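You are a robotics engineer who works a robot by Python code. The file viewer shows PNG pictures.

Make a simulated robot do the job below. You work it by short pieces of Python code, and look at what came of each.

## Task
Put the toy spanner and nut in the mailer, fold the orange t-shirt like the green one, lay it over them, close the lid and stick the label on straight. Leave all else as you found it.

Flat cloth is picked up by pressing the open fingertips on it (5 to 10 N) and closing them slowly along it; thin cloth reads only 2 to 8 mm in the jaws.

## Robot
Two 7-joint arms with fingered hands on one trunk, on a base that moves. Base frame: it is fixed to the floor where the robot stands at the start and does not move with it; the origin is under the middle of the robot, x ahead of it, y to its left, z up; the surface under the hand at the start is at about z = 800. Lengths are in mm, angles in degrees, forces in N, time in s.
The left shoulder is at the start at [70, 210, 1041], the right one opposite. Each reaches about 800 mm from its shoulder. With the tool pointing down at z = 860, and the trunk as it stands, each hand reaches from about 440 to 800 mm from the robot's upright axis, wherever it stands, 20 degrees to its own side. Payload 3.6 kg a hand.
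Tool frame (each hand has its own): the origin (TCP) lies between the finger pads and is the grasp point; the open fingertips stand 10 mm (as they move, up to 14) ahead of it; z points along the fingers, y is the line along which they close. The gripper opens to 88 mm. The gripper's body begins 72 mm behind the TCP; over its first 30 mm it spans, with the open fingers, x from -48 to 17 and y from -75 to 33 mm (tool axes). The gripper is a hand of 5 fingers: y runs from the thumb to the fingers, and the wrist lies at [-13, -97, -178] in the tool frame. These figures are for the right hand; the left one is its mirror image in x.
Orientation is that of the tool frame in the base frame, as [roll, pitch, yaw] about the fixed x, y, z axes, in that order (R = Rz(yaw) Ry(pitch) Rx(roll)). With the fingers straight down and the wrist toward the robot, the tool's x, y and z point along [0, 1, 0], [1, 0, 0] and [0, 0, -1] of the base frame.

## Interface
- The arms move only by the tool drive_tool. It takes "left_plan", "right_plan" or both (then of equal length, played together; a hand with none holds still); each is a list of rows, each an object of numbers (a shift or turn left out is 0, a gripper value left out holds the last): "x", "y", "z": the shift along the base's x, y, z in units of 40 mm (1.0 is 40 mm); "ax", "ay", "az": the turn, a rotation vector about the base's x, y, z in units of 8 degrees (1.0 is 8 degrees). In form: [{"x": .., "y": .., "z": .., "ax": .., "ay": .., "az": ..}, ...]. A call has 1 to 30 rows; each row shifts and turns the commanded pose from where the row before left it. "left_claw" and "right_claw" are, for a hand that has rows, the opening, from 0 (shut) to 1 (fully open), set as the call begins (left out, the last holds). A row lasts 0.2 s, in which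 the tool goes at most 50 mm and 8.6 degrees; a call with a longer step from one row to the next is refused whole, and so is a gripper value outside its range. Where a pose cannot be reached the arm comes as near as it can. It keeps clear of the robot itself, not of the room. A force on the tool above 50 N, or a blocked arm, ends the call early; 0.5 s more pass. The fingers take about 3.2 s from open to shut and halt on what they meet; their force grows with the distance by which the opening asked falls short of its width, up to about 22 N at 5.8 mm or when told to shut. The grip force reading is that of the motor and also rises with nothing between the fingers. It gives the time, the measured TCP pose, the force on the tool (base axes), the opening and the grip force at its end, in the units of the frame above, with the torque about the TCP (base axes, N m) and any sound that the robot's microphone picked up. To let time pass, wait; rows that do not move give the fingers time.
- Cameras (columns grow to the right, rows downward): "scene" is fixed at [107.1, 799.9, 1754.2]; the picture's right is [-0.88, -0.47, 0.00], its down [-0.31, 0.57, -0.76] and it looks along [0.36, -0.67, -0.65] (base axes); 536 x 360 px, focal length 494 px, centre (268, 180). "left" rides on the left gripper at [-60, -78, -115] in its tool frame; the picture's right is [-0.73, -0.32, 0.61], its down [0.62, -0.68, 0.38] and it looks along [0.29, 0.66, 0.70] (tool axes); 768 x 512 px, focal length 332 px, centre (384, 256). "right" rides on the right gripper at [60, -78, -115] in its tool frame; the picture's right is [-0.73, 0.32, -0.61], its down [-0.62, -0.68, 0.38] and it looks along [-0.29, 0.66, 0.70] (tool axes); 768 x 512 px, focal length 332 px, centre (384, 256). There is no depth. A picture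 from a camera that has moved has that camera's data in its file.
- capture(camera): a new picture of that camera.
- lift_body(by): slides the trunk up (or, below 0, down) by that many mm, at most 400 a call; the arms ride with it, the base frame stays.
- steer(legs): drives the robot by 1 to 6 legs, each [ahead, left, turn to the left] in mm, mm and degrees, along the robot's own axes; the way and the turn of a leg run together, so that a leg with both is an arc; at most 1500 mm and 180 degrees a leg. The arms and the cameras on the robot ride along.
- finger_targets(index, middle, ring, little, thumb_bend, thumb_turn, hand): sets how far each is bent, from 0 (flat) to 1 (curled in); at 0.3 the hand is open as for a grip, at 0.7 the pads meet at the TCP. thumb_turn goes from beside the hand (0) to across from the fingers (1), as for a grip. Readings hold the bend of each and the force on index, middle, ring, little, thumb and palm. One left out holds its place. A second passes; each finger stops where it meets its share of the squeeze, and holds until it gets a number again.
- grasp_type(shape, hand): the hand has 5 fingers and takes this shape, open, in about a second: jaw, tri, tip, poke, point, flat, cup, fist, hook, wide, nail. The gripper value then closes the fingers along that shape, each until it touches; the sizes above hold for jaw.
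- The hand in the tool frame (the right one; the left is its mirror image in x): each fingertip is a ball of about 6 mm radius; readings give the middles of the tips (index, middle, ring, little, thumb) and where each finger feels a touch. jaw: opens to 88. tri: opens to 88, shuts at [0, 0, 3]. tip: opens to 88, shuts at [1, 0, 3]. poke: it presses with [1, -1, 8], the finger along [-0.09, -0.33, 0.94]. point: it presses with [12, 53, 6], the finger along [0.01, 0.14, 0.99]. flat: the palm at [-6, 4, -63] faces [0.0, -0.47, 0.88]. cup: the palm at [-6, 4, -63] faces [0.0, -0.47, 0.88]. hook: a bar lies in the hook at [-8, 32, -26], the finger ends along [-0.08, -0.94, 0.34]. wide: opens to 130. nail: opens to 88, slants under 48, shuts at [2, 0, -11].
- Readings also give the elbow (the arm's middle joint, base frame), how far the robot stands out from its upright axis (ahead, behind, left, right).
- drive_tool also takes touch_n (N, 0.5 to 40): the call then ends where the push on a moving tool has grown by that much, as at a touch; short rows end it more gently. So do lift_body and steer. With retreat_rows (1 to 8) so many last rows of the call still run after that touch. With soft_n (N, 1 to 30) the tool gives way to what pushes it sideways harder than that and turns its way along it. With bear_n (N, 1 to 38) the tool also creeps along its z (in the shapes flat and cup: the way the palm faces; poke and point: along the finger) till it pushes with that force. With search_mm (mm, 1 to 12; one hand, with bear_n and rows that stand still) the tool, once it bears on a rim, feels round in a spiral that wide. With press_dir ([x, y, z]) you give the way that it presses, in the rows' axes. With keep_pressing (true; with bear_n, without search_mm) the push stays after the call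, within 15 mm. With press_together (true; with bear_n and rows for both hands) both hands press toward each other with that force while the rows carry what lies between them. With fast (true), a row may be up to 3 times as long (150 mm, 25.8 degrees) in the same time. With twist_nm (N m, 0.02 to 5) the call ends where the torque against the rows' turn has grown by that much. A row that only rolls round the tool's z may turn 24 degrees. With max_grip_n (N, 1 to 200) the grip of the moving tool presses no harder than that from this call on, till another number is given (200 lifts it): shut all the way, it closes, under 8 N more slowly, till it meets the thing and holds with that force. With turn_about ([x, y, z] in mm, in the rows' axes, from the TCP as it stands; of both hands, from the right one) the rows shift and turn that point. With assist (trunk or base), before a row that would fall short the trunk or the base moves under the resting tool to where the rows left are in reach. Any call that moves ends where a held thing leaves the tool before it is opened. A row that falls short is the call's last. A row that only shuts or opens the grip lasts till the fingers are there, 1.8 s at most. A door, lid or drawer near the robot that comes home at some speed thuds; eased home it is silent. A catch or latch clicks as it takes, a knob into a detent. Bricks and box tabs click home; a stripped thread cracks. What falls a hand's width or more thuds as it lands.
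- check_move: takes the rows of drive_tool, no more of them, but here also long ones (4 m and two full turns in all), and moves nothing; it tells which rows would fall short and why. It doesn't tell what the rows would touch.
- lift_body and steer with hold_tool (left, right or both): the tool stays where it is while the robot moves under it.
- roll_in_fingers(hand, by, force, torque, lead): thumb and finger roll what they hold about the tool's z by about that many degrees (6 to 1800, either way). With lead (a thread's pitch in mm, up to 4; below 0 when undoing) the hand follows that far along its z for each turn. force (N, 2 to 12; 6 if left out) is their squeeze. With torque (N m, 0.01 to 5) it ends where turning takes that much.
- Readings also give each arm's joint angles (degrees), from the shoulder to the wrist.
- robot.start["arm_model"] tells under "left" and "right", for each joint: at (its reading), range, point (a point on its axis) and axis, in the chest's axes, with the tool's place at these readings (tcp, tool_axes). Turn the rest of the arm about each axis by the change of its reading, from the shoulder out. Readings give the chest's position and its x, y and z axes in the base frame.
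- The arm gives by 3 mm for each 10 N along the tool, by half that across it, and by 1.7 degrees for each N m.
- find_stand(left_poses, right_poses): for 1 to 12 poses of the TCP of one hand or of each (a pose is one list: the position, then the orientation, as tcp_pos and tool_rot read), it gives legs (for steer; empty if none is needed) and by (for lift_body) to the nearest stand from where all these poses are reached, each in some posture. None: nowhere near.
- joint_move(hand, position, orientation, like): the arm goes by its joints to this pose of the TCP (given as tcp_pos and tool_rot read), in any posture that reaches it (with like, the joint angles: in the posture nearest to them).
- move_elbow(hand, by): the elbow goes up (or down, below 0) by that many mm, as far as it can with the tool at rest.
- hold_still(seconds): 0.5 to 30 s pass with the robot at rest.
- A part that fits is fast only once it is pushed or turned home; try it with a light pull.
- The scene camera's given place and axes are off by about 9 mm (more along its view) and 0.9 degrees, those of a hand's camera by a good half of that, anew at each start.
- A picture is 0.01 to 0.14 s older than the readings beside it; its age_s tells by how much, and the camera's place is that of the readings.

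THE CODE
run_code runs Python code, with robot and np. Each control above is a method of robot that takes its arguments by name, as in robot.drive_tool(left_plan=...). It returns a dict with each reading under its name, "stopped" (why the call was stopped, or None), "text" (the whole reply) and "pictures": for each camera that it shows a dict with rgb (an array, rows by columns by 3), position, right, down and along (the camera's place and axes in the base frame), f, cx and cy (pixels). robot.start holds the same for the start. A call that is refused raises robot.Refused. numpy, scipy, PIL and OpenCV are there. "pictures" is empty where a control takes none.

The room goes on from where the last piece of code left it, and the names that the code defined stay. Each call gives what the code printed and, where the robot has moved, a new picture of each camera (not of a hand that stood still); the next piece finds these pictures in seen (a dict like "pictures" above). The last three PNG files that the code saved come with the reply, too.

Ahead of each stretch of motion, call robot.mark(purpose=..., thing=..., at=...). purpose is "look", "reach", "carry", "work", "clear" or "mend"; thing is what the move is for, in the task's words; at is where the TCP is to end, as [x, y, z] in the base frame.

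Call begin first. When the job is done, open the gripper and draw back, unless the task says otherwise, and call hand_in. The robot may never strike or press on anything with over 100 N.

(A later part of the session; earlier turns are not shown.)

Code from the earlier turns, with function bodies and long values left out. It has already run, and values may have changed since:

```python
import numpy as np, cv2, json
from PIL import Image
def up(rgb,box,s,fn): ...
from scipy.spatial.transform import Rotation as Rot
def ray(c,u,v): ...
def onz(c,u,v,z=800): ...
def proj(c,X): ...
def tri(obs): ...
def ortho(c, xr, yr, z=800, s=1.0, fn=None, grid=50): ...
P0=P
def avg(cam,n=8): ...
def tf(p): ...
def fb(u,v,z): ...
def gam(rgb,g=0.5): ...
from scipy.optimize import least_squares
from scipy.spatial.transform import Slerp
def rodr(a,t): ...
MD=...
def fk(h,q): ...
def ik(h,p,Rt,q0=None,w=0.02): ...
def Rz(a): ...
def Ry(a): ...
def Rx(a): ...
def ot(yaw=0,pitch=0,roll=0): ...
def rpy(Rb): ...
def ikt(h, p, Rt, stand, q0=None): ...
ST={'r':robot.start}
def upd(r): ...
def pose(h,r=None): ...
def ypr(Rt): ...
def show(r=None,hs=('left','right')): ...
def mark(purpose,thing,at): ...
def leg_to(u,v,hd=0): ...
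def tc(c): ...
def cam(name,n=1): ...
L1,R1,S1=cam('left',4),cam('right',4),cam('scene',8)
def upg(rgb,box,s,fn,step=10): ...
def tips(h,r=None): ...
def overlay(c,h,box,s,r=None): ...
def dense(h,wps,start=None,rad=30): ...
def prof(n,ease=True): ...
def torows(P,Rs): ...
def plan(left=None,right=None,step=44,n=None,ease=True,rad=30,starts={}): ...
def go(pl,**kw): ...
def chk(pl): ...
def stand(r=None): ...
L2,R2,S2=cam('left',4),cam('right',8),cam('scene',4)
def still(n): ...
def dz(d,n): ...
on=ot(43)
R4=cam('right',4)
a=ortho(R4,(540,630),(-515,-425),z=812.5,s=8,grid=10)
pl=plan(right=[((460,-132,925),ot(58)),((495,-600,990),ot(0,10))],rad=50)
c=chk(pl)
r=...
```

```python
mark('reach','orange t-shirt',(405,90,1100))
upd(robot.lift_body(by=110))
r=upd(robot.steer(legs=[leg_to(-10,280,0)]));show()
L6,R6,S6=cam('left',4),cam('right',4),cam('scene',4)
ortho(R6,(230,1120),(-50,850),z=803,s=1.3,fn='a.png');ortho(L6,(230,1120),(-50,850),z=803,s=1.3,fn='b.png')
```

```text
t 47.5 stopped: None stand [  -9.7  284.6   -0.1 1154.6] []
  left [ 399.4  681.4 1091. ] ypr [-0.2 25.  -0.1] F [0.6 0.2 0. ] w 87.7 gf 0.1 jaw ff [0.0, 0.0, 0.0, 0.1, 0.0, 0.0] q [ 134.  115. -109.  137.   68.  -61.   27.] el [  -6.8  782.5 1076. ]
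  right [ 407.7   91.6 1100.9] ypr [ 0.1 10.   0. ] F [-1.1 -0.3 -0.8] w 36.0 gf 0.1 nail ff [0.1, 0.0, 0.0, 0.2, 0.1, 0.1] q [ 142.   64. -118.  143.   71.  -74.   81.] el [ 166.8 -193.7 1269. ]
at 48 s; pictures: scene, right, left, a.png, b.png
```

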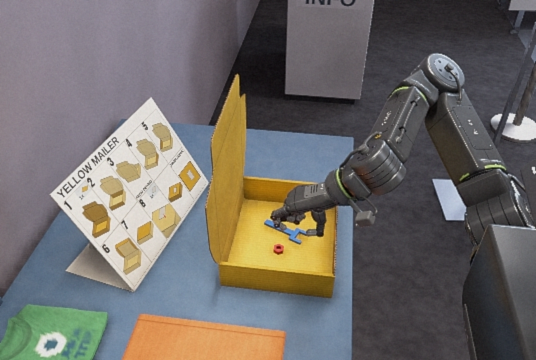

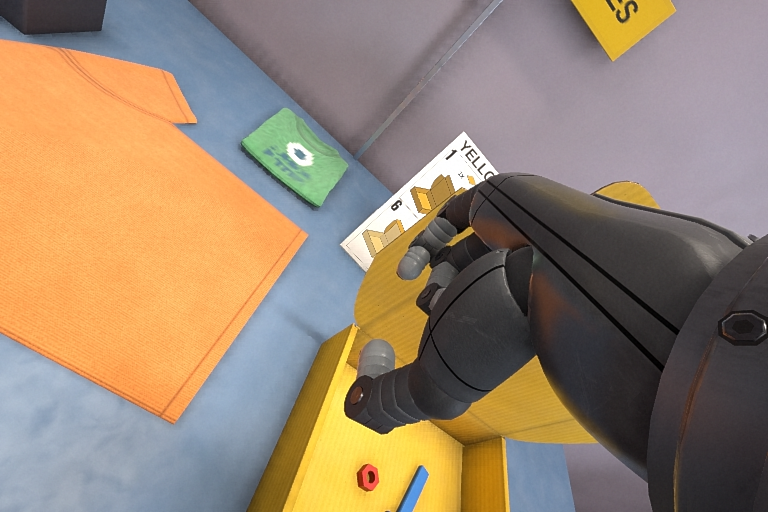

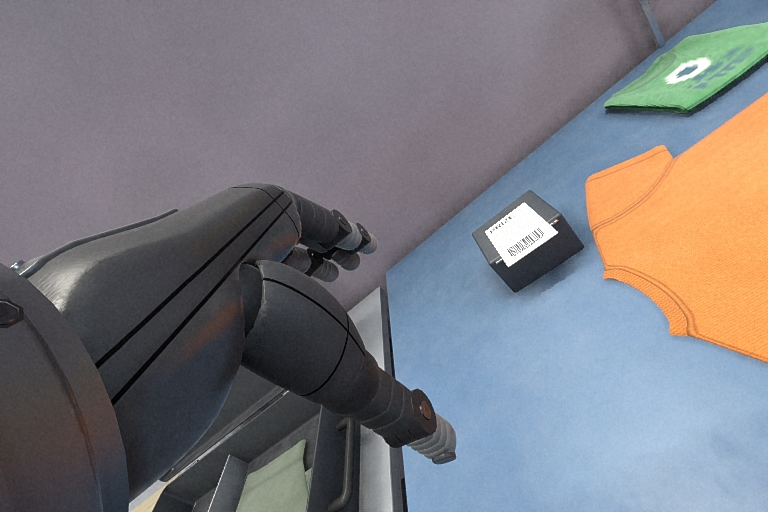

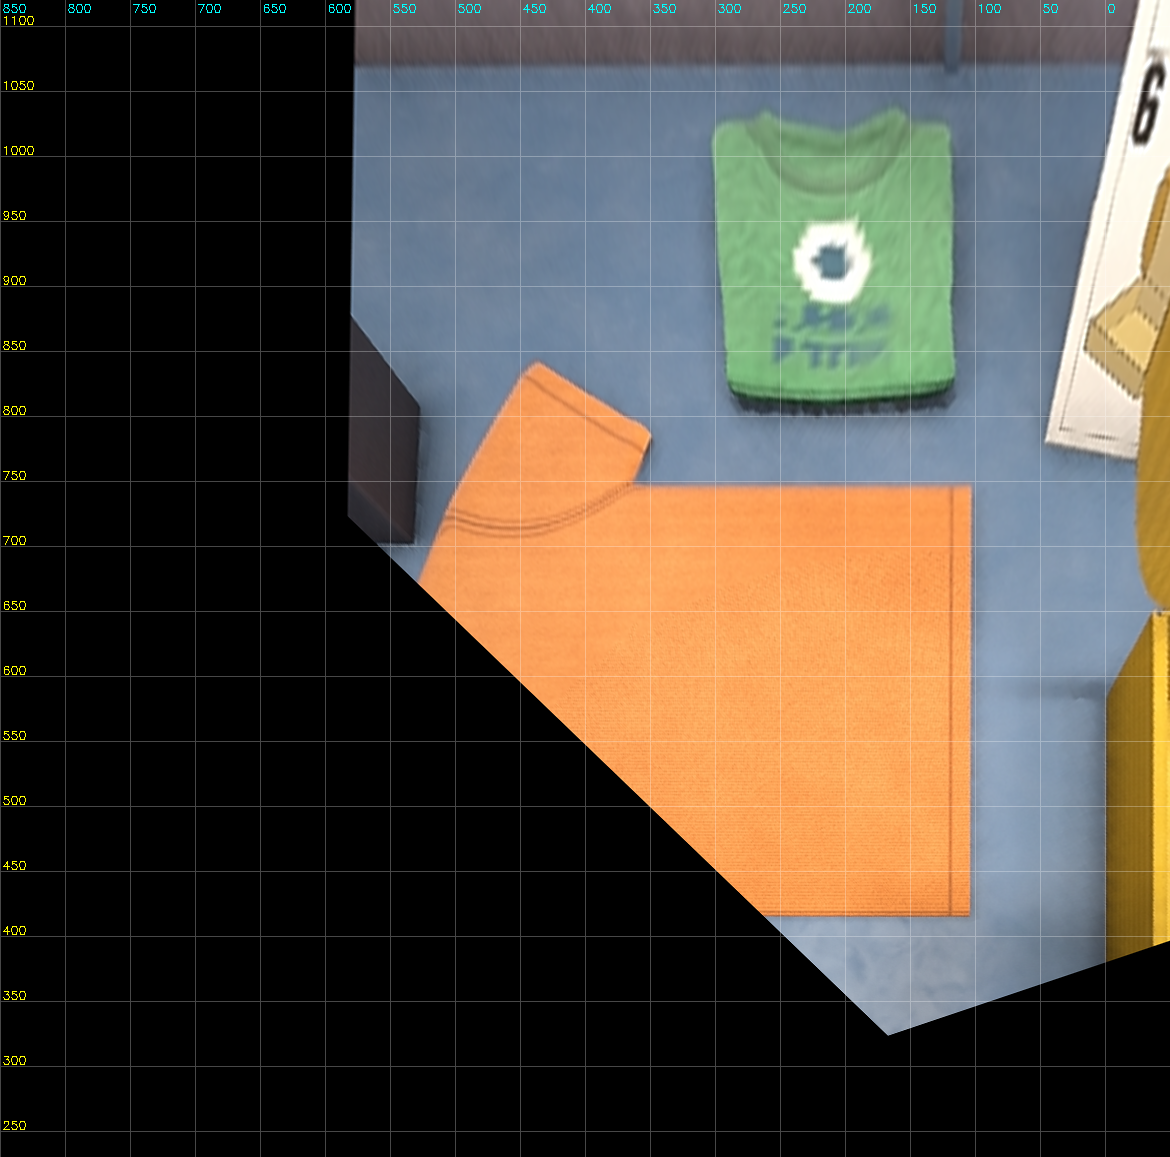

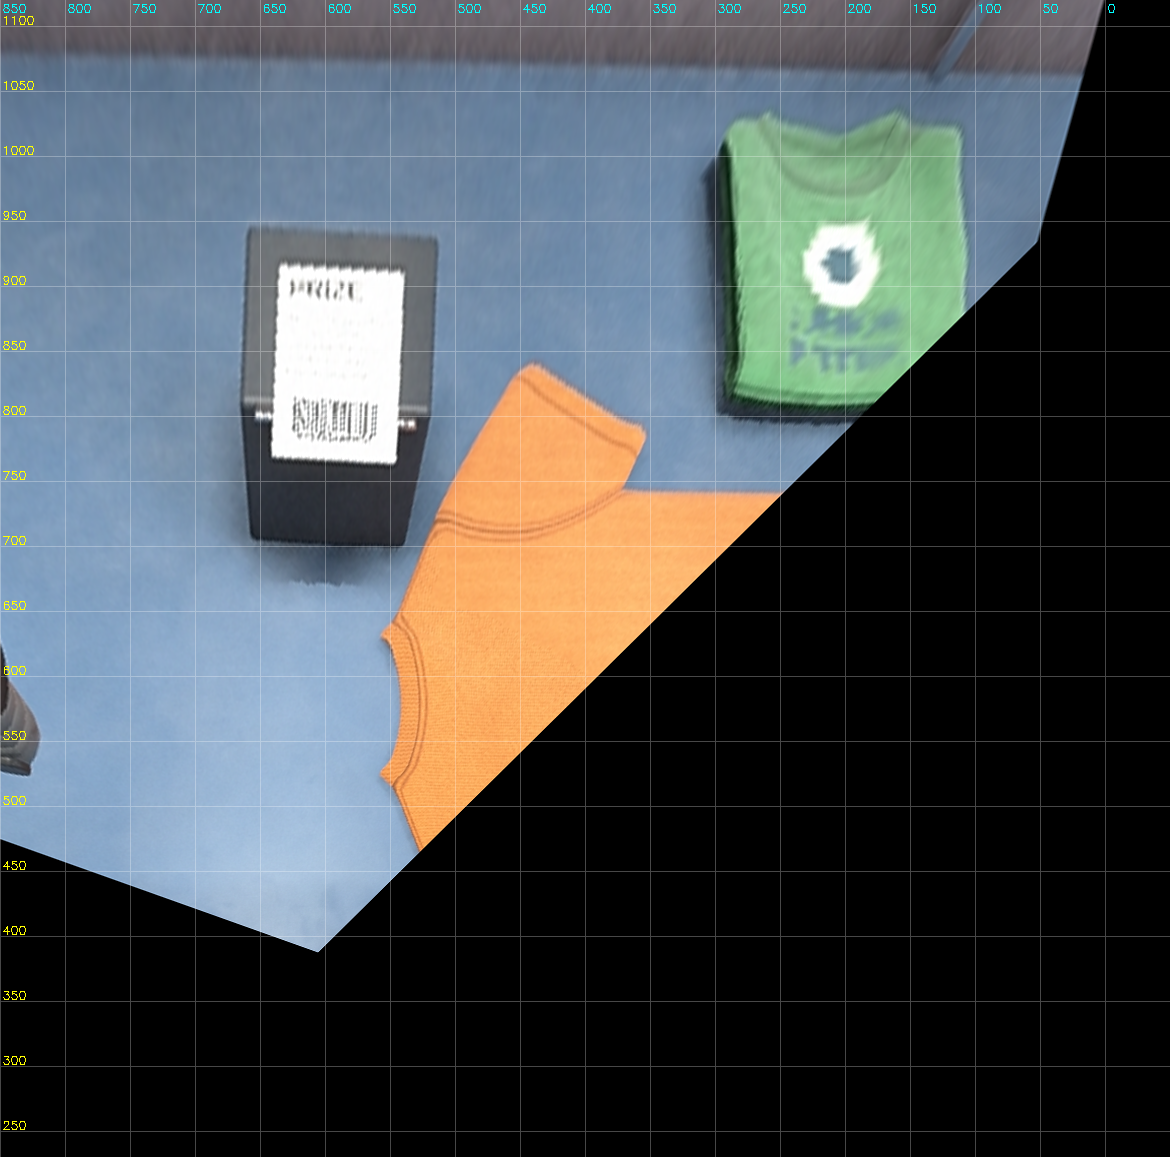

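```python
VW={'L0':tc(P0['left']),'R0':tc(P0['right']),'L1':L1,'R1':R1,'L2':L2,'R2':R2,'R4':R4,'L6':L6,'R6':R6,'S':S6}
PT={'fBR':((582,-311,804),['L0','R0','L1','R6']),'fBL':((582,-11,804),['L0','L2']),
'hemF':((746,104,803),['L2','R6','S']),'cuffLo':((788,350,803),['L0','L6','R6']),'pit':((746,365,803),['L0','L2','L6','R6']),'cuffHi':((842,438,803),['L2','L6','R6']),
'nut':((581.7,-469.5,812.5),['L1','R1','R2','R4']),'tRR':((1070,-670,800),['R0','R1']),'hemN':((416,104,803),['R6','S'])}
def montage(items,half=14,s=7,cols=8):
    T=[]
    for name,c,uv in items:
        x,y=np.round(uv).astype(int);im=np.pad(c['rgb'],((60,60),(60,60),(0,0)))
        t=im[max(0,y-half+60):y+half+60,max(0,x-half+60):x+half+60]
        if t.shape[:2]!=(2*half,2*half): t=np.zeros((2*half,2*half,3),np.uint8)
        t=cv2.resize(t,None,fx=s,fy=s,interpolation=cv2.INTER_CUBIC).copy()
        cx,cy=((uv-[x-half,y-half])*s).astype(int)
        cv2.drawMarker(t,(int(cx),int(cy)),(0,255,0),cv2.MARKER_CROSS,14,1)
        cv2.putText(t,name,(2,12),0,.42,(255,255,255),1);cv2.rectangle(t,(0,0),(t.shape[1]-1,t.shape[0]-1),(0,0,0),1);T.append(t)
    while len(T)%cols:T.append(T[0]*0)
    return np.vstack([np.hstack(T[i:i+cols]) for i in range(0,len(T),cols)])
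items=[(f'{k} {v}',VW[v],proj(VW[v],X)) for k,(X,vs) in PT.items() for v in vs]
Image.fromarray(montage(items,cols=7)).save('a.png')
for i,(n,c,uv) in enumerate(items): 
    x,y=np.round(uv).astype(int);print(i,n,uv,'tile origin',((i%7)*196,(i//7)*196),'px origin',(x-14,y-14))
```

```text
0 fBR L0 [608.4  78.2] tile origin (0, 0) px origin (np.int64(594), np.int64(64))
1 fBR R0 [303.1 174.2] tile origin (196, 0) px origin (np.int64(289), np.int64(160))
2 fBR L1 [492.1 240.2] tile origin (392, 0) px origin (np.int64(478), np.int64(226))
3 fBR R6 [462.6 443.6] tile origin (588, 0) px origin (np.int64(449), np.int64(430))
4 fBL L0 [440.4 314. ] tile origin (784, 0) px origin (np.int64(426), np.int64(300))
5 fBL L2 [518.  364.6] tile origin (980, 0) px origin (np.int64(504), np.int64(351))
6 hemF L2 [405.2 322.4] tile origin (1176, 0) px origin (np.int64(391), np.int64(308))
7 hemF R6 [307.7 234.4] tile origin (0, 196) px origin (np.int64(294), np.int64(220))
8 hemF S [144.4 313.2] tile origin (196, 196) px origin (np.int64(130), np.int64(299))
9 cuffLo L0 [219.9 427.8] tile origin (392, 196) px origin (np.int64(206), np.int64(414))
10 cuffLo L6 [663.3 142.6] tile origin (588, 196) px origin (np.int64(649), np.int64(129))
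11 cuffLo R6 [197.  121.7] tile origin (784, 196) px origin (np.int64(183), np.int64(108))
12 pit L0 [220.1 458.4] tile origin (980, 196) px origin (np.int64(206), np.int64(444))
13 pit L2 [287.9 411.9] tile origin (1176, 196) px origin (np.int64(274), np.int64(398))
14 pit L6 [676.5 154.7] tile origin (0, 392) px origin (np.int64(663), np.int64(141))
15 pit R6 [170.1 122.5] tile origin (196, 392) px origin (np.int64(156), np.int64(109))
16 cuffHi L2 [274.6 387.7] tile origin (392, 392) px origin (np.int64(261), np.int64(374))
17 cuffHi L6 [589.8 174.5] tile origin (588, 392) px origin (np.int64(576), np.int64(160))
18 cuffHi R6 [171.   72.8] tile origin (784, 392) px origin (np.int64(157), np.int64(59))
19 nut L1 [631.7 124.7] tile origin (980, 392) px origin (np.int64(618), np.int64(111))
20 nut R1 [248.4 181.5] tile origin (1176, 392) px origin (np.int64(234), np.int64(168))
21 nut R2 [224.   44.7] tile origin (0, 588) px origin (np.int64(210), np.int64(31))
22 nut R4 [358.8 323.1] tile origin (196, 588) px origin (np.int64(345), np.int64(309))
23 tRR R0 [467.3 102.2] tile origin (392, 588) px origin (np.int64(453), np.int64(88))
24 tRR R1 [454.5 128.1] tile origin (588, 588) px origin (np.int64(441), np.int64(114))
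25 hemN R6 [174.2 423.8] tile origin (784, 588) px origin (np.int64(160), np.int64(410))
26 hemN S [289.6 331.9] tile origin (980, 588) px origin (np.int64(276), np.int64(318))
at 48 s; pictures: a.png
```

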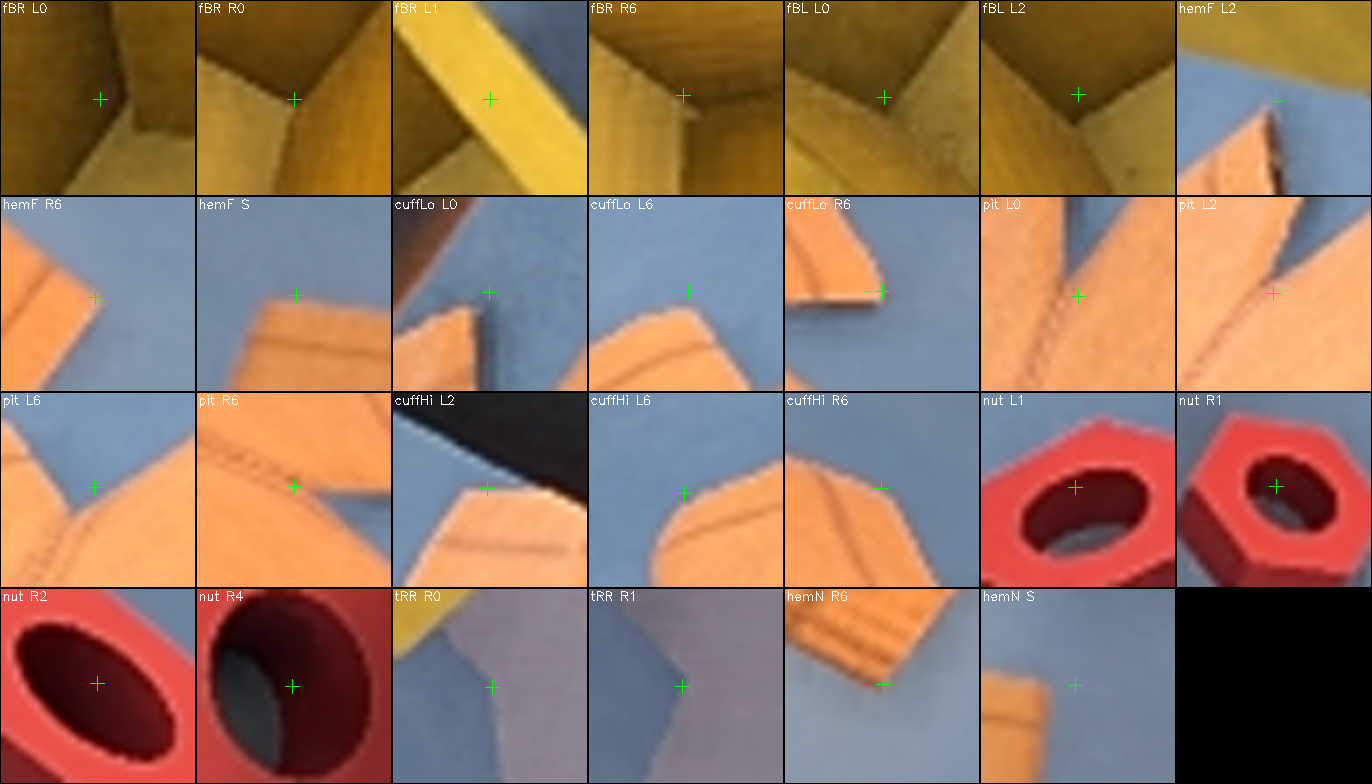

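```python
clk={0:(134,131),1:(293,104),3:(686,119),6:(1271,105),7:(101,298),8:(269,299),9:(474,306),10:(689,307),11:(884,302),12:(1066,278),13:(1272,279),14:(73,513),15:(315,491),16:(465,491),18:(889,495),19:(1085,513),20:(1292,494),21:(96,692),22:(291,685),25:(884,687),26:(1051,680)}
OBS=[]
def addobs(items,clk,cols,half=14,s=7):
    for i,(X,Y) in clk.items():
        n,c,uv=items[i];x,y=np.round(uv).astype(int);k,v=n.split()
        OBS.append((k,v,np.array([x-half+(X-(i%cols)*2*half*s)/s,y-half+(Y-(i//cols)*2*half*s)/s])))
addobs(items,clk,7)
def corr(c,e):
    M=np.stack([c['right'],c['down'],c['along']],1);M2=M@Rot.from_rotvec(np.radians(e[:3])).as_matrix()
    d=dict(c);d['right'],d['down'],d['along']=M2.T;d['position']=c['position']+M@e[3:];return d
ZK={'hemF':803,'cuffLo':803,'pit':803,'cuffHi':803,'hemN':803,'nut':812.5}
def BA():
    names=sorted({o[0] for o in OBS});x0=np.r_[np.zeros(18),np.concatenate([PT[n][0] for n in names])]
    def f(x):
        E={'L':x[:6],'R':x[6:12],'S':x[12:18]};X={n:x[18+3*i:21+3*i] for i,n in enumerate(names)}
        r=[(proj(corr(VW[v],E[v[0]]),X[k])-uv)/.6 for k,v,uv in OBS]
        r+=[x[:3]/.35,x[3:6]/3,x[6:9]/.35,x[9:12]/3,x[12:15]/.6,x[15:18]/6,[(X[k][2]-z)/1. for k,z in ZK.items() if k in X]]
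        return np.concatenate(r)
    s=least_squares(f,x0,loss='soft_l1');x=s.x
    E={'L':x[:6],'R':x[6:12],'S':x[12:18]};X={n:x[18+3*i:21+3*i] for i,n in enumerate(names)}
    print({k:np.round(v,2).tolist() for k,v in E.items()});print(X);print('res',np.round(s.fun[:2*len(OBS)]*.6,1))
    return E,X
CE,XX=BA()
def cc(c,k): return corr(c,CE[k])
def cam(name,n=2): return cc(tc(avg(name,n)),name[0].upper())
cL2,cS,cL6,cR6,cL0,cR0,cL1=cc(L2,'L'),cc(S6,'S'),cc(L6,'L'),cc(R6,'R'),cc(VW['L0'],'L'),cc(VW['R0'],'R'),cc(L1,'L')
print('wing top outer',tri([(cL2,167,171),(cS,205.3,207.5)]))
print('lid TL',tri([(cL2,183,38),(cL0,4,76)]))
print('wing top inner',tri([(cL2,192,50),(cL0,30,94)]))
print('hinge L',tri([(cL2,462,320),(cL0,396,298),(cR6,355,325)]))
ims=[ortho(c,(300,900),(50,700),z=803,s=1.2) for c in (cL6,cR6)]
Image.fromarray(np.hstack(ims)).save('a.png')
upg(L6['rgb'],(460,170,600,300),8,'b.png')
```

```text
{'L': [-0.1, 0.44, -0.41, -2.91, -2.01, -0.79], 'R': [0.26, -0.1, -0.08, 0.53, 2.23, -1.27], 'S': [-0.01, 0.42, 0.21, 1.94, -0.27, -1.82]}
{'cuffHi': array([840.2, 438.3, 803.4]), 'cuffLo': array([783.9, 349.4, 804.1]), 'fBR': array([ 575.8, -308.6,  807.2]), 'hemF': array([746.3, 103.6, 802.8]), 'hemN': array([414.6, 103.2, 803. ]), 'nut': array([ 581.6, -471.1,  812. ]), 'pit': array([749.3, 364.2, 802. ])}
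res [-0.2 -0.4 -0.7  0.6  0.1 -0.1 -0.2  0.  -0.   0.2 -0.1 -0.1  0.2 -0.3  0.3  0.9  0.  -0.3  0.1  0.1 -0.5  0.3 -0.1 -0.2  0.5  0.1  0.6  0.  -0.1 -0.1  0.
 -0.  -0.2 -0.1  0.  -0.1  0.1  0.1  0.1 -0.   0.2  0.1]
wing top outer (array([ 582.3,   56. , 1108.6]), [array([-0.2, -1.1]), array([0. , 0.3])])
lid TL (array([ 583.6,  -12.4, 1140.8]), [array([ 0.2, -0.8]), array([-0.1,  1.1])])
wing top inner (array([ 579.1,  -12.1, 1132.8]), [array([ 0.1, -0.3]), array([-0.1,  0.4])])
hinge L (array([585. ,  -5.5, 878.3]), [array([0.4, 0.9]), array([-0.1, -0.1]), array([ 0.5, -0.3])])
at 48 s; pictures: a.png, b.png
```

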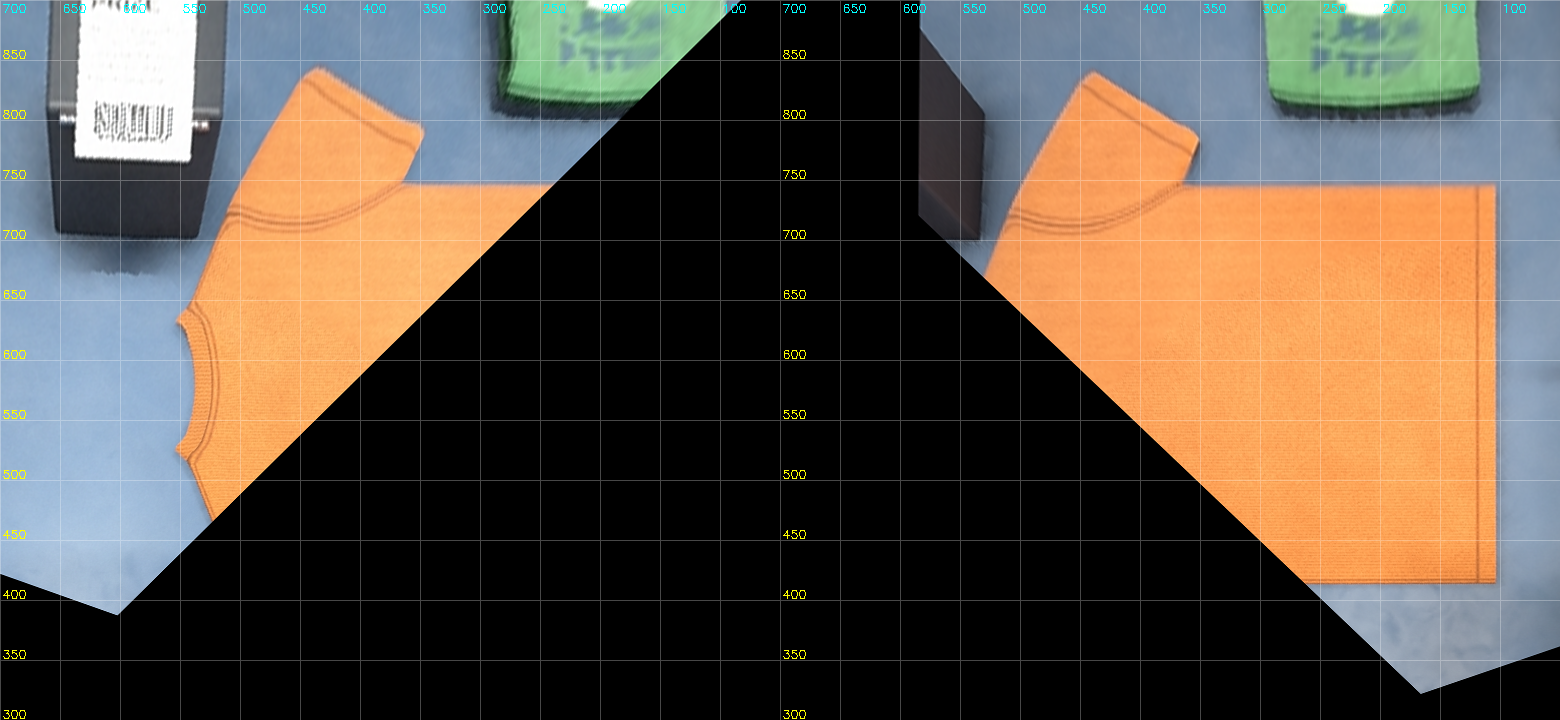

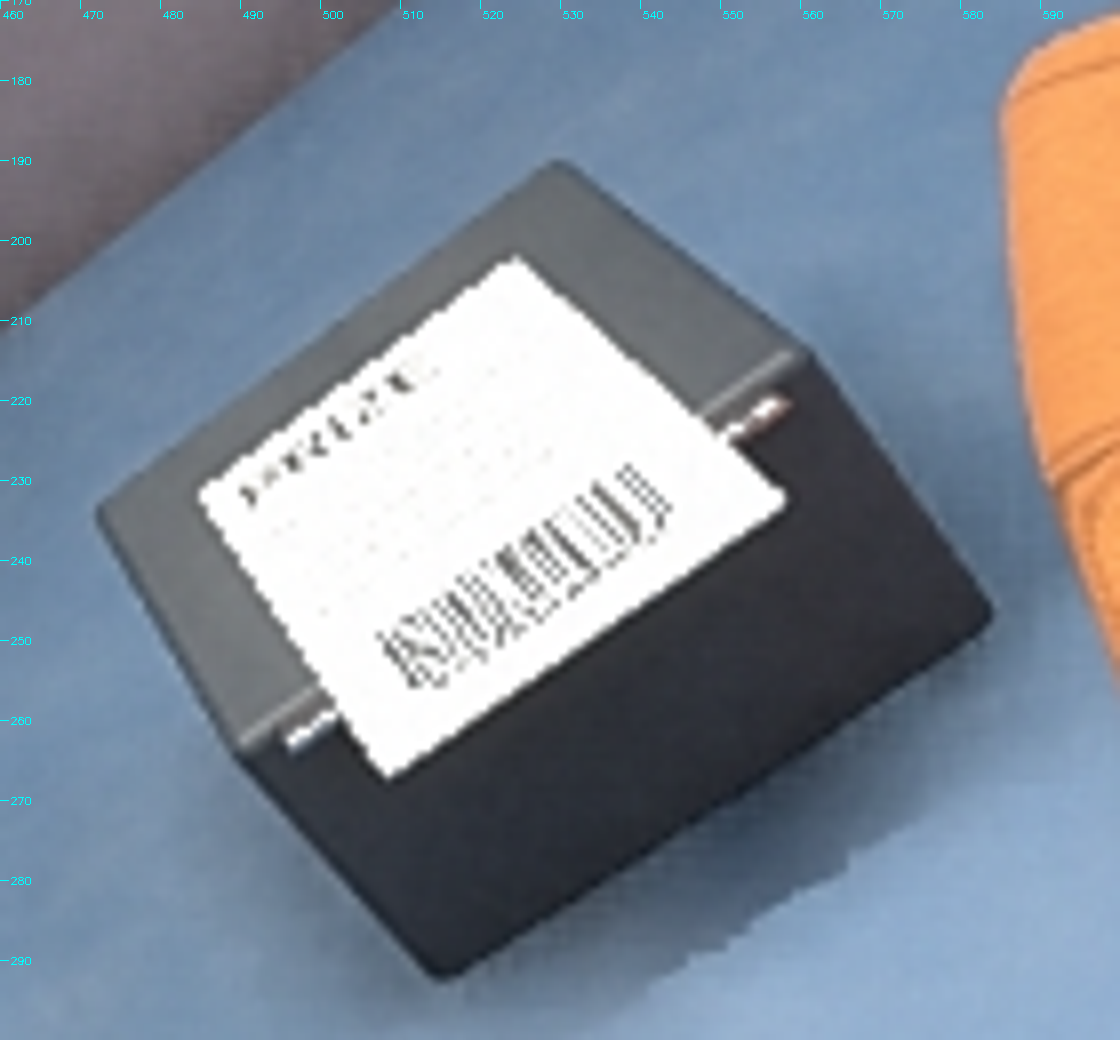

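```python
R6b,L6b=avg('right',12),avg('left',12)
upg(gam(R6b['rgb'],.7),(230,95,360,220),9,'a.png')
upg(gam(L6b['rgb'],.7),(595,10,768,125),8,'b.png')
ims=[ortho(c,(780,1060),(80,340),z=z,s=2,grid=20) for z in (812,818) for c in (cL6,cR6,cS)]
Image.fromarray(np.vstack([np.hstack(ims[:3]),np.hstack(ims[3:])])).save('c.png')
```

```text
at 48 s; pictures: a.png, b.png, c.png
```

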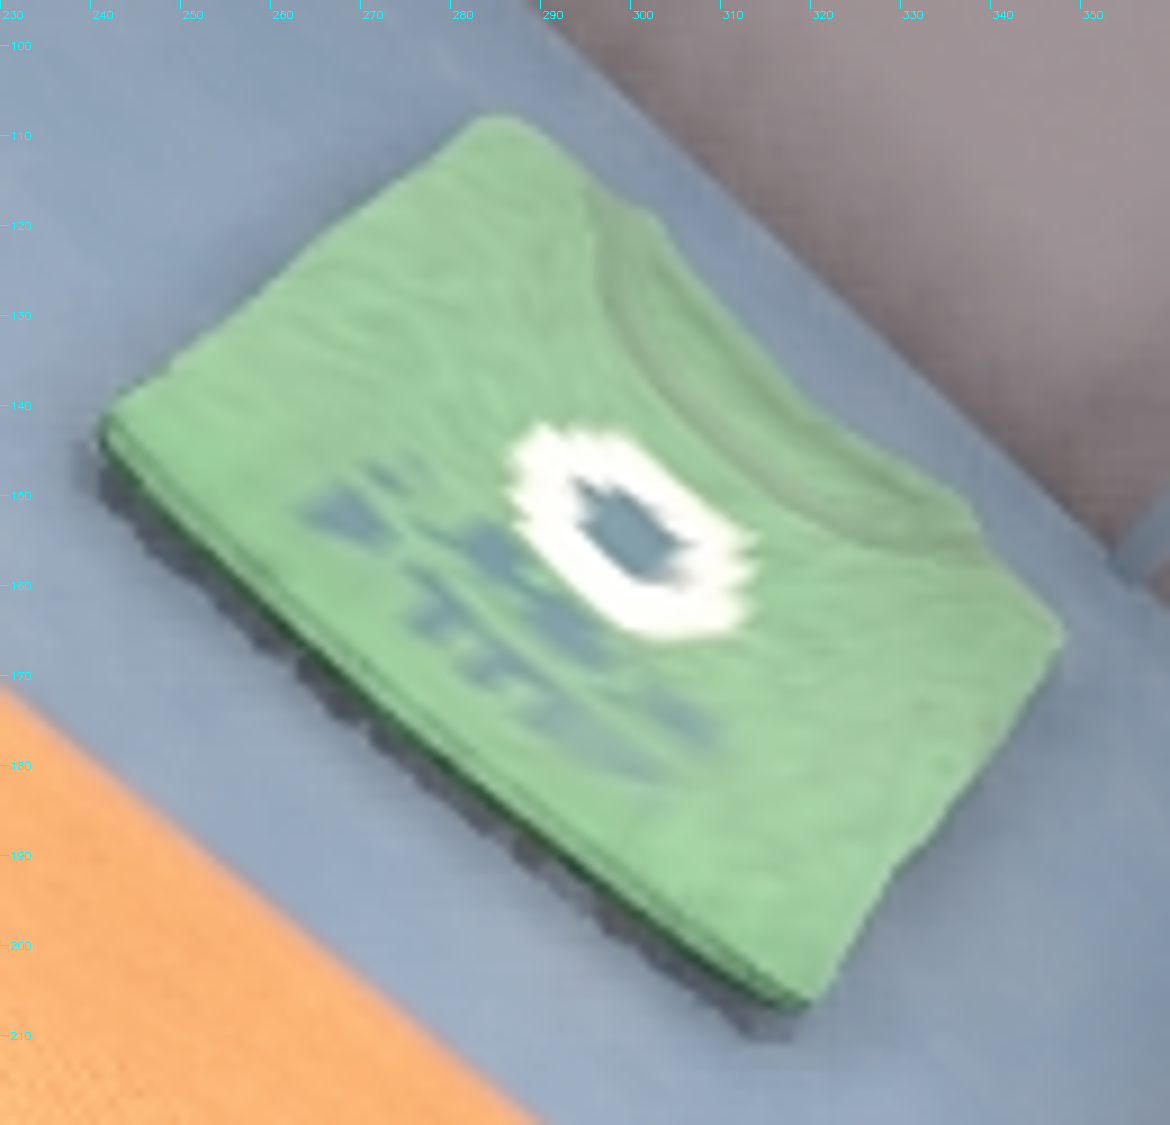

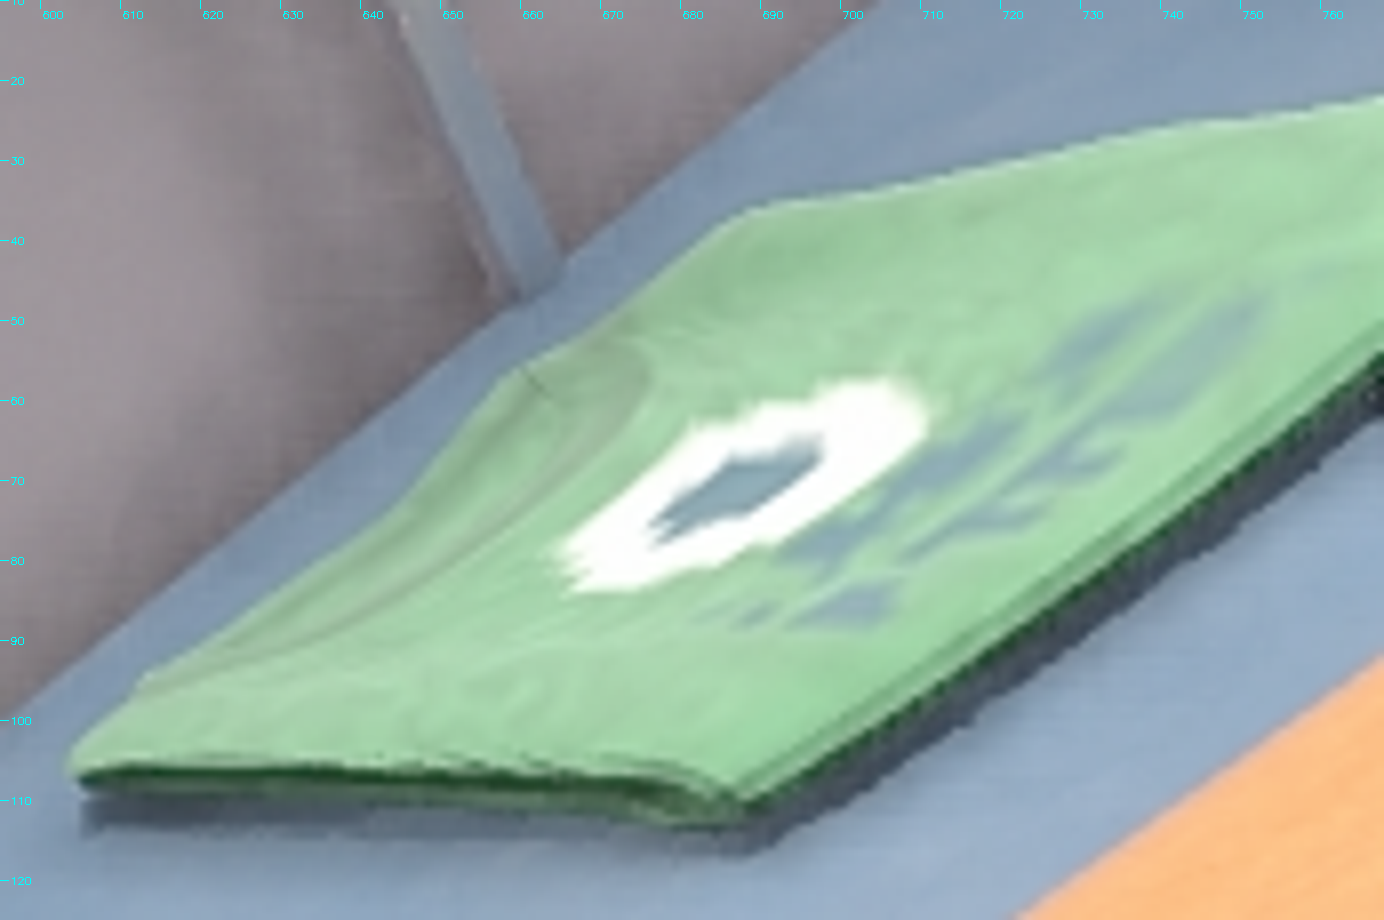

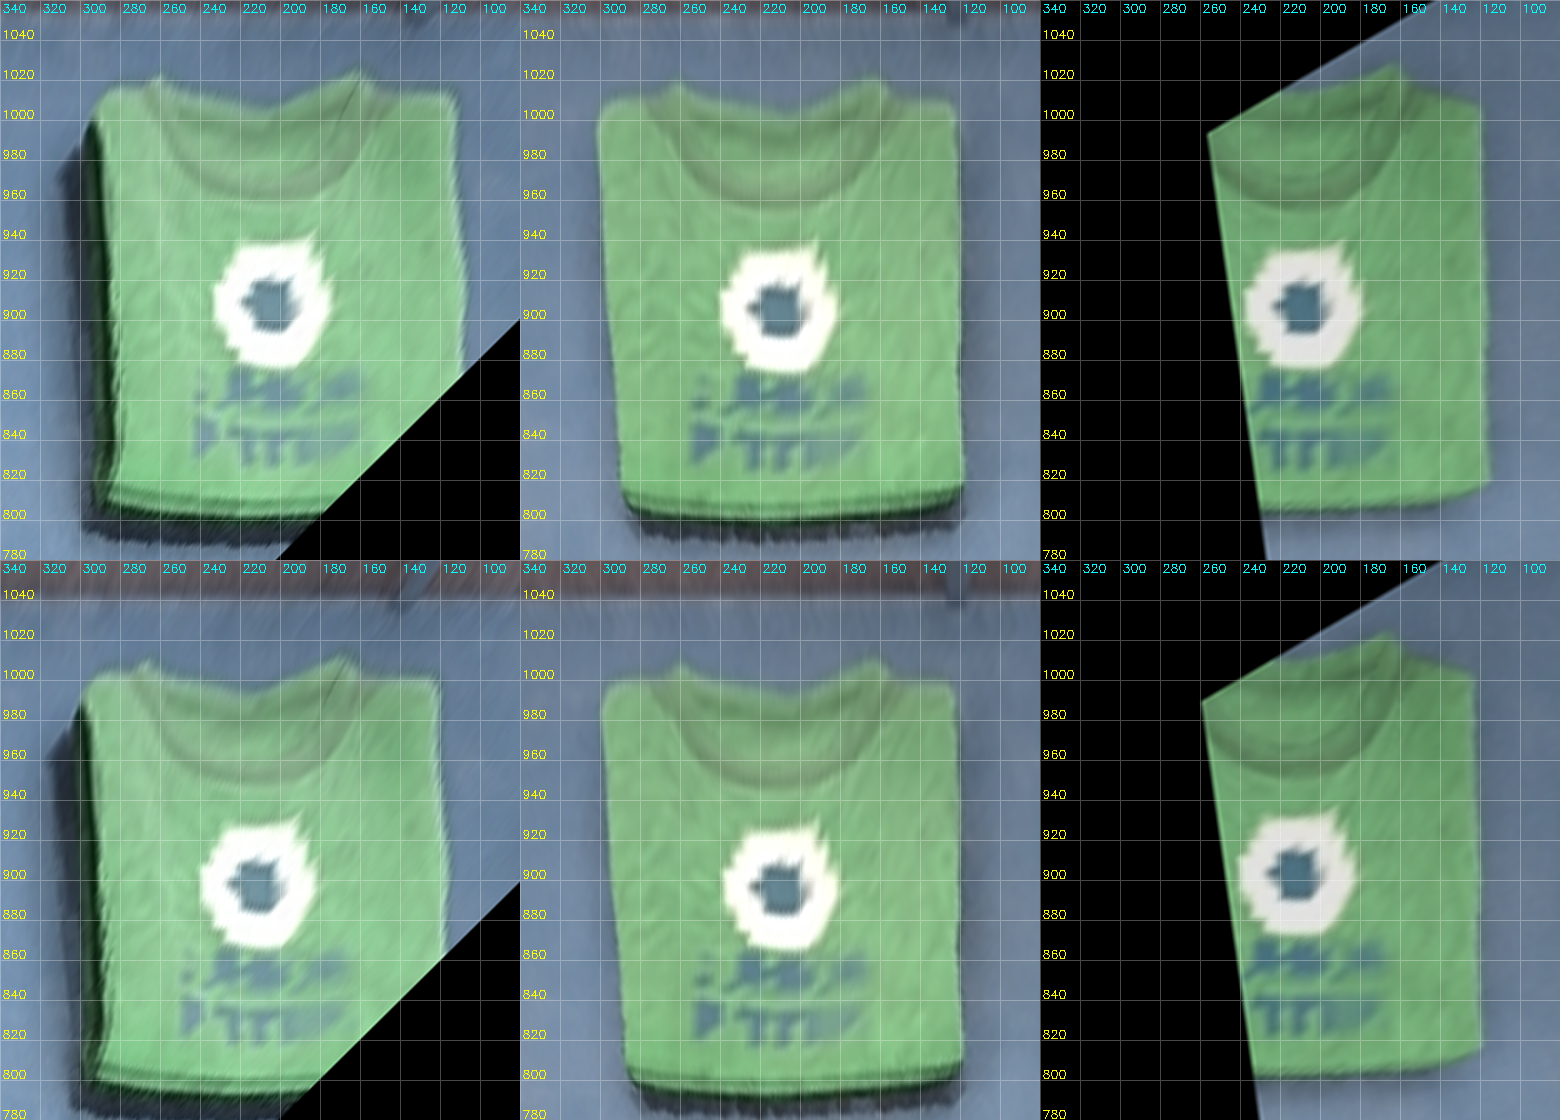

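```python
def lidgap(pts):
    d=1e9
    for a,b in zip(pts[:-1],pts[1:]):
        for t in np.linspace(0,1,12):
            p=a+(b-a)*t;q=np.array([582,np.clip(p[1],-378,56),np.clip(p[2],800,1140)]);d=min(d,np.linalg.norm(p-q))
    return d
def evalpath(h,poses,st,q0=None,verbose=False):
    q=q0;Q=[];E=[];G=[]
    for p,o in poses:
        q,e=ikt(h,p,o,st,q);Q.append(q);E.append(e)
        t,_,pts=fk(h,q);W=np.vstack([pts[[1,3,5,6]],t])@Rz(st[2]).T+[st[0],st[1],st[3]];G.append(lidgap(W))
        if verbose:print('   ',np.round(p),np.round(q),round(e,1),'el',np.round(W[1]),'gap',round(G[-1]))
    Q=np.array(Q);m=np.minimum(Q-MD[h]['rng'][:,0],MD[h]['rng'][:,1]-Q).min(0)
    return round(max(E),1),np.round(m),round(min(G))
def foldarc(p0,p1,o0,o1,hgt,n=7,zend=None):
    p0=np.array(p0,float);p1=np.array(p1,float);sl=Slerp([0,1],Rot.from_matrix([o0,o1]));out=[]
    for t in np.linspace(0,1,n):
        a=np.pi*t;f=(1-np.cos(a))/2;p=p0+(p1-p0)*f;p[2]+=hgt*np.sin(a);out.append((p,sl(t).as_matrix()))
    return out
RA=foldarc((737,150,811),(593,150,818),ot(-90),Ry(-40)@ot(-90),62)
LA=foldarc((791,449,811),(545,449,818),ot(-31),Ry(-30)@ot(-31),105)
for st in [(80,400,0,1150),(80,460,0,1150),(100,420,0,1150),(100,420,0,1100),(100,460,-10,1150),(60,400,-10,1150),(100,380,0,1200),(60,400,0,1100)]:
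    print(st,'R',evalpath('right',RA,st),'L',evalpath('left',LA,st))
evalpath('right',RA,(100,420,0,1150),verbose=True);evalpath('left',LA,(100,420,0,1150),verbose=True)
```

```text
(80, 400, 0, 1150) R (np.float64(53.0), array([62., 22.,  8., 11., 75.,  0.,  0.]), 81) L (np.float64(0.0), array([ 93.,  24.,  53.,  18.,  76.,  16., 106.]), 394)
(80, 460, 0, 1150) R (np.float64(32.2), array([64., 31., 11., 18., 80.,  0.,  0.]), 84) L (np.float64(8.1), array([86., 13., 42.,  9., 69., 10., 94.]), 394)
(100, 420, 0, 1150) R (np.float64(51.2), array([61., 34.,  7., 27., 73.,  0.,  0.]), 79) L (np.float64(0.0), array([ 89.,  30.,  46.,  16.,  84.,  10., 101.]), 394)
(100, 420, 0, 1100) R (np.float64(54.3), array([52., 35.,  4., 22., 68.,  0.,  0.]), 79) L (np.float64(0.0), array([76., 34., 34., 12., 84.,  8., 87.]), 394)
(100, 460, -10, 1150) R (np.float64(159.5), array([91.,  6.,  0.,  0., 60.,  0., 22.]), 163) L (np.float64(0.0), array([81., 44., 36., 13., 94.,  1., 89.]), 394)
(60, 400, -10, 1150) R (np.float64(125.6), array([91.,  1.,  0.,  0., 62.,  0., 20.]), 148) L (np.float64(0.0), array([ 95.,  44.,  56.,  14.,  80.,  16., 103.]), 394)
(100, 380, 0, 1200) R (np.float64(57.1), array([72., 22., 11., 14., 79.,  0.,  0.]), 79) L (np.float64(0.0), array([ 92.,  30.,  59.,  20.,  79.,  21., 112.]), 394)
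(60, 400, 0, 1100) R (np.float64(49.7), array([56., 21.,  0., 12., 56.,  0.,  0.]), 83) L (np.float64(3.8), array([ 83.,  19.,  46.,   9.,  60.,  16., 101.]), 394)
    [737. 150. 811.] [  87.   11. -134.   41.   91.  -78.  124.] 0.0 el [ 472.  173. 1117.] gap 143
    [727. 150. 842.] [  97.   17. -137.   61.   86.  -76.  138.] 0.0 el [ 467.  138. 1166.] gap 124
    [701. 150. 866.] [ 105.   23. -138.   80.   79.  -75.  153.] 0.0 el [ 453.  105. 1203.] gap 117
    [665. 150. 876.] [ 109.   29. -140.   97.   70.  -77.  168.] 0.0 el [ 437.   78. 1221.] gap 123
    [629. 150. 870.] [ 106.   39. -134.  107.   59.  -81.  172.] 19.1 el [ 415.   33. 1200.] gap 104
    [603. 150. 849.] [  96.   51. -125.  115.   43.  -81.  172.] 42.3 el [ 381.  -12. 1157.] gap 87
    [593. 150. 818.] [  68.   60. -102.  117.   19.  -81.  172.] 51.2 el [ 332.  -40. 1076.] gap 79
    [791. 449. 811.] [ 74.   7. -91.  39.  80. -39.   3.] 0.0 el [ 463.  640. 1065.] gap 445
    [775. 449. 864.] [ 76.  17. -88.  62.  62. -44.  22.] 0.0 el [ 460.  695. 1079.] gap 438
    [730. 449. 904.] [ 77.  27. -87.  85.  48. -50.  38.] 0.0 el [ 448.  743. 1090.] gap 420
    [668. 449. 920.] [ 80.  34. -92. 106.  35. -56.  55.] 0.0 el [ 434.  778. 1103.] gap 402
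    [606. 449. 907.] [  81.   37. -101.  121.   20.  -63.   71.] 0.0 el [ 426.  793. 1106.] gap 394
    [561. 449. 870.] [ 66.  39. -97. 128.   1. -71.  70.] 0.0 el [ 401.  799. 1041.] gap 394
    [545. 449. 818.] [ 34.  37. -78. 124. -18. -65.  56.] 0.0 el [321. 794. 939.] gap 395
at 48 s; pictures: none, as the robot has not moved
```

```python
def ev(h,A,st):
    e,m,g=evalpath(h,A,st);return f'err {e} marg {m.astype(int).tolist()} gap {g}'
for y0,y1,pit in [(-80,-80,0),(-80,-60,10),(-75,-55,15)]:
    RA=foldarc((737,150,811),(593,150,818),ot(y0),Ry(-pit)@ot(y1),62)
    for st in [(80,420,0,1150),(100,420,0,1200),(90,460,0,1200),(110,460,0,1150)]:
        print(y0,y1,pit,st,ev('right',RA,st))
LA=foldarc((791,449,811),(545,449,818),ot(-31),Ry(-20)@ot(-31),105)
for st in [(80,420,0,1150),(100,420,0,1200),(90,460,0,1200),(110,460,0,1150)]: print(st,ev('left',LA,st))
```

```text
-80 -80 0 (80, 420, 0, 1150) err 0.0 marg [60, 35, 4, 36, 76, 5, 22] gap 95
-80 -80 0 (100, 420, 0, 1200) err 0.0 marg [67, 36, 6, 39, 82, 6, 17] gap 95
-80 -80 0 (90, 460, 0, 1200) err 0.0 marg [68, 38, 8, 31, 86, 6, 23] gap 95
-80 -80 0 (110, 460, 0, 1150) err 0.0 marg [57, 45, 3, 40, 82, 4, 21] gap 95
-80 -60 10 (80, 420, 0, 1150) err 0.0 marg [61, 35, 8, 35, 82, 4, 22] gap 95
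-80 -60 10 (100, 420, 0, 1200) err 0.0 marg [68, 36, 9, 36, 88, 3, 18] gap 95
-80 -60 10 (90, 460, 0, 1200) err 0.0 marg [71, 38, 13, 31, 92, 5, 27] gap 95
-80 -60 10 (110, 460, 0, 1150) err 0.0 marg [59, 45, 7, 28, 86, 2, 25] gap 95
-75 -55 15 (80, 420, 0, 1150) err 0.0 marg [62, 37, 9, 31, 86, 2, 21] gap 95
-75 -55 15 (100, 420, 0, 1200) err 0.0 marg [70, 39, 10, 33, 92, 1, 18] gap 95
-75 -55 15 (90, 460, 0, 1200) err 0.0 marg [73, 41, 15, 36, 96, 3, 27] gap 95
-75 -55 15 (110, 460, 0, 1150) err 0.0 marg [61, 48, 9, 25, 90, 1, 26] gap 95
(80, 420, 0, 1150) err 0.7 marg [88, 18, 44, 11, 72, 17, 99] gap 394
(100, 420, 0, 1200) err 0.0 marg [98, 22, 50, 19, 78, 17, 103] gap 394
(90, 460, 0, 1200) err 13.3 marg [95, 13, 45, 9, 70, 15, 97] gap 394
(110, 460, 0, 1150) err 0.0 marg [80, 26, 32, 20, 88, 8, 83] gap 394
at 48 s; pictures: none, as the robot has not moved
```

```python
print([onz(cL6,*p,800) for p in [(387,274),(404,510),(380,290),(350,420),(330,510),(240,400)]])
print([onz(cL6,*p,0) for p in [(380,290),(350,420),(330,510)]])
upg(gam(L6b['rgb'],.6),(120,260,440,512),4,'a.png',20)
```

```text
[array([1065.4,  901.9,  800. ]), array([500.5, 914. , 800. ]), array([1016.1,  930.4,  800. ]), array([ 682.3, 1020.5,  800. ]), array([ 550.5, 1054.1,  800. ]), array([1033.1, 1540.4,  800. ])]
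[array([2623.8, 1601.4,    0. ]), array([1561.5, 1888.1,    0. ]), array([1142.4, 1995. ,    0. ])]
at 48 s; pictures: a.png
```

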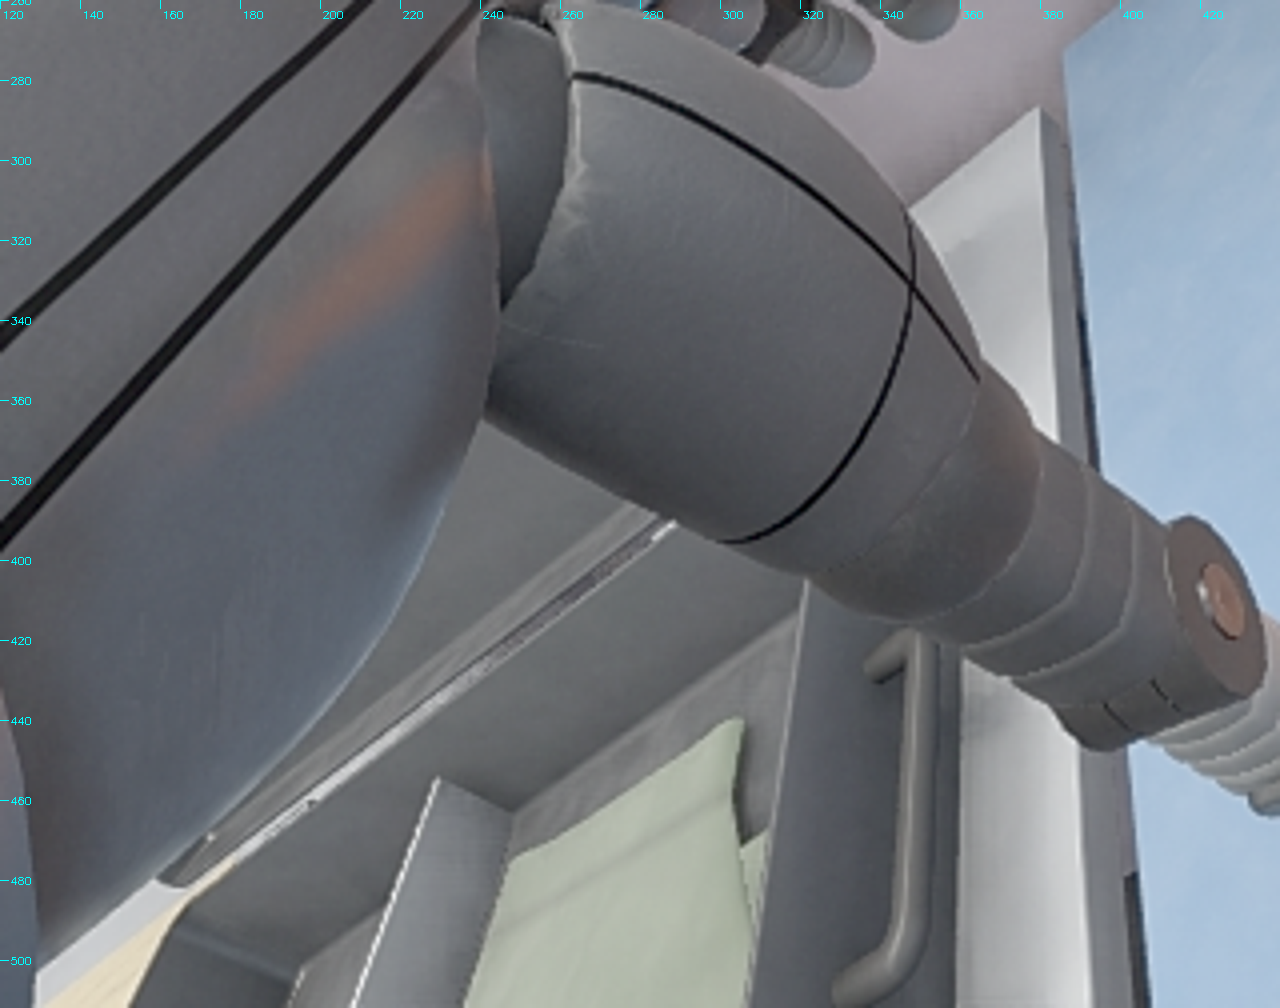

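```python
mark('reach','orange t-shirt',(732,140,850))
r=upd(robot.steer(legs=[leg_to(100,420,0)]));show()
upd(robot.grasp_type(shape='tri',hand='right'));upd(robot.grasp_type(shape='tri',hand='left'))
oR=ot(-82);oL=ot(-31)
pl=plan(left=[((700,600,1030),ot(-20,10)),((803,437,900),oL),((803,437,845),oL)],right=[((650,200,1020),ot(-50,3)),((730,139,900),oR),((730,139,845),oR)],rad=45)
print(len(pl['left_plan']));chk(pl)
```

```text
t 49.7 stopped: None stand [  99.   417.7   -0.  1154.6] []
  left [ 507.4  815.8 1091.9] ypr [-0.2 25.   0. ] F [ 0.3 -0.   0.3] w 87.7 gf 0.0 jaw ff [0.0, 0.0, 0.1, 0.0, 0.1, 0.0] q [ 134.  115. -109.  137.   68.  -61.   27.] el [ 101.   917.8 1075. ]
  right [ 516.3  226.  1100.8] ypr [ 0.1 10.   0.1] F [-1.3 -0.7 -0.8] w 36.0 gf 0.1 nail ff [0.0, 0.0, 0.0, 0.0, 0.0, 0.0] q [ 142.   64. -118.  143.   71.  -74.   81.] el [ 276.2  -56.9 1270. ]
16
check: ['every row is in reach']
at 52 s; pictures: scene, right, left
```

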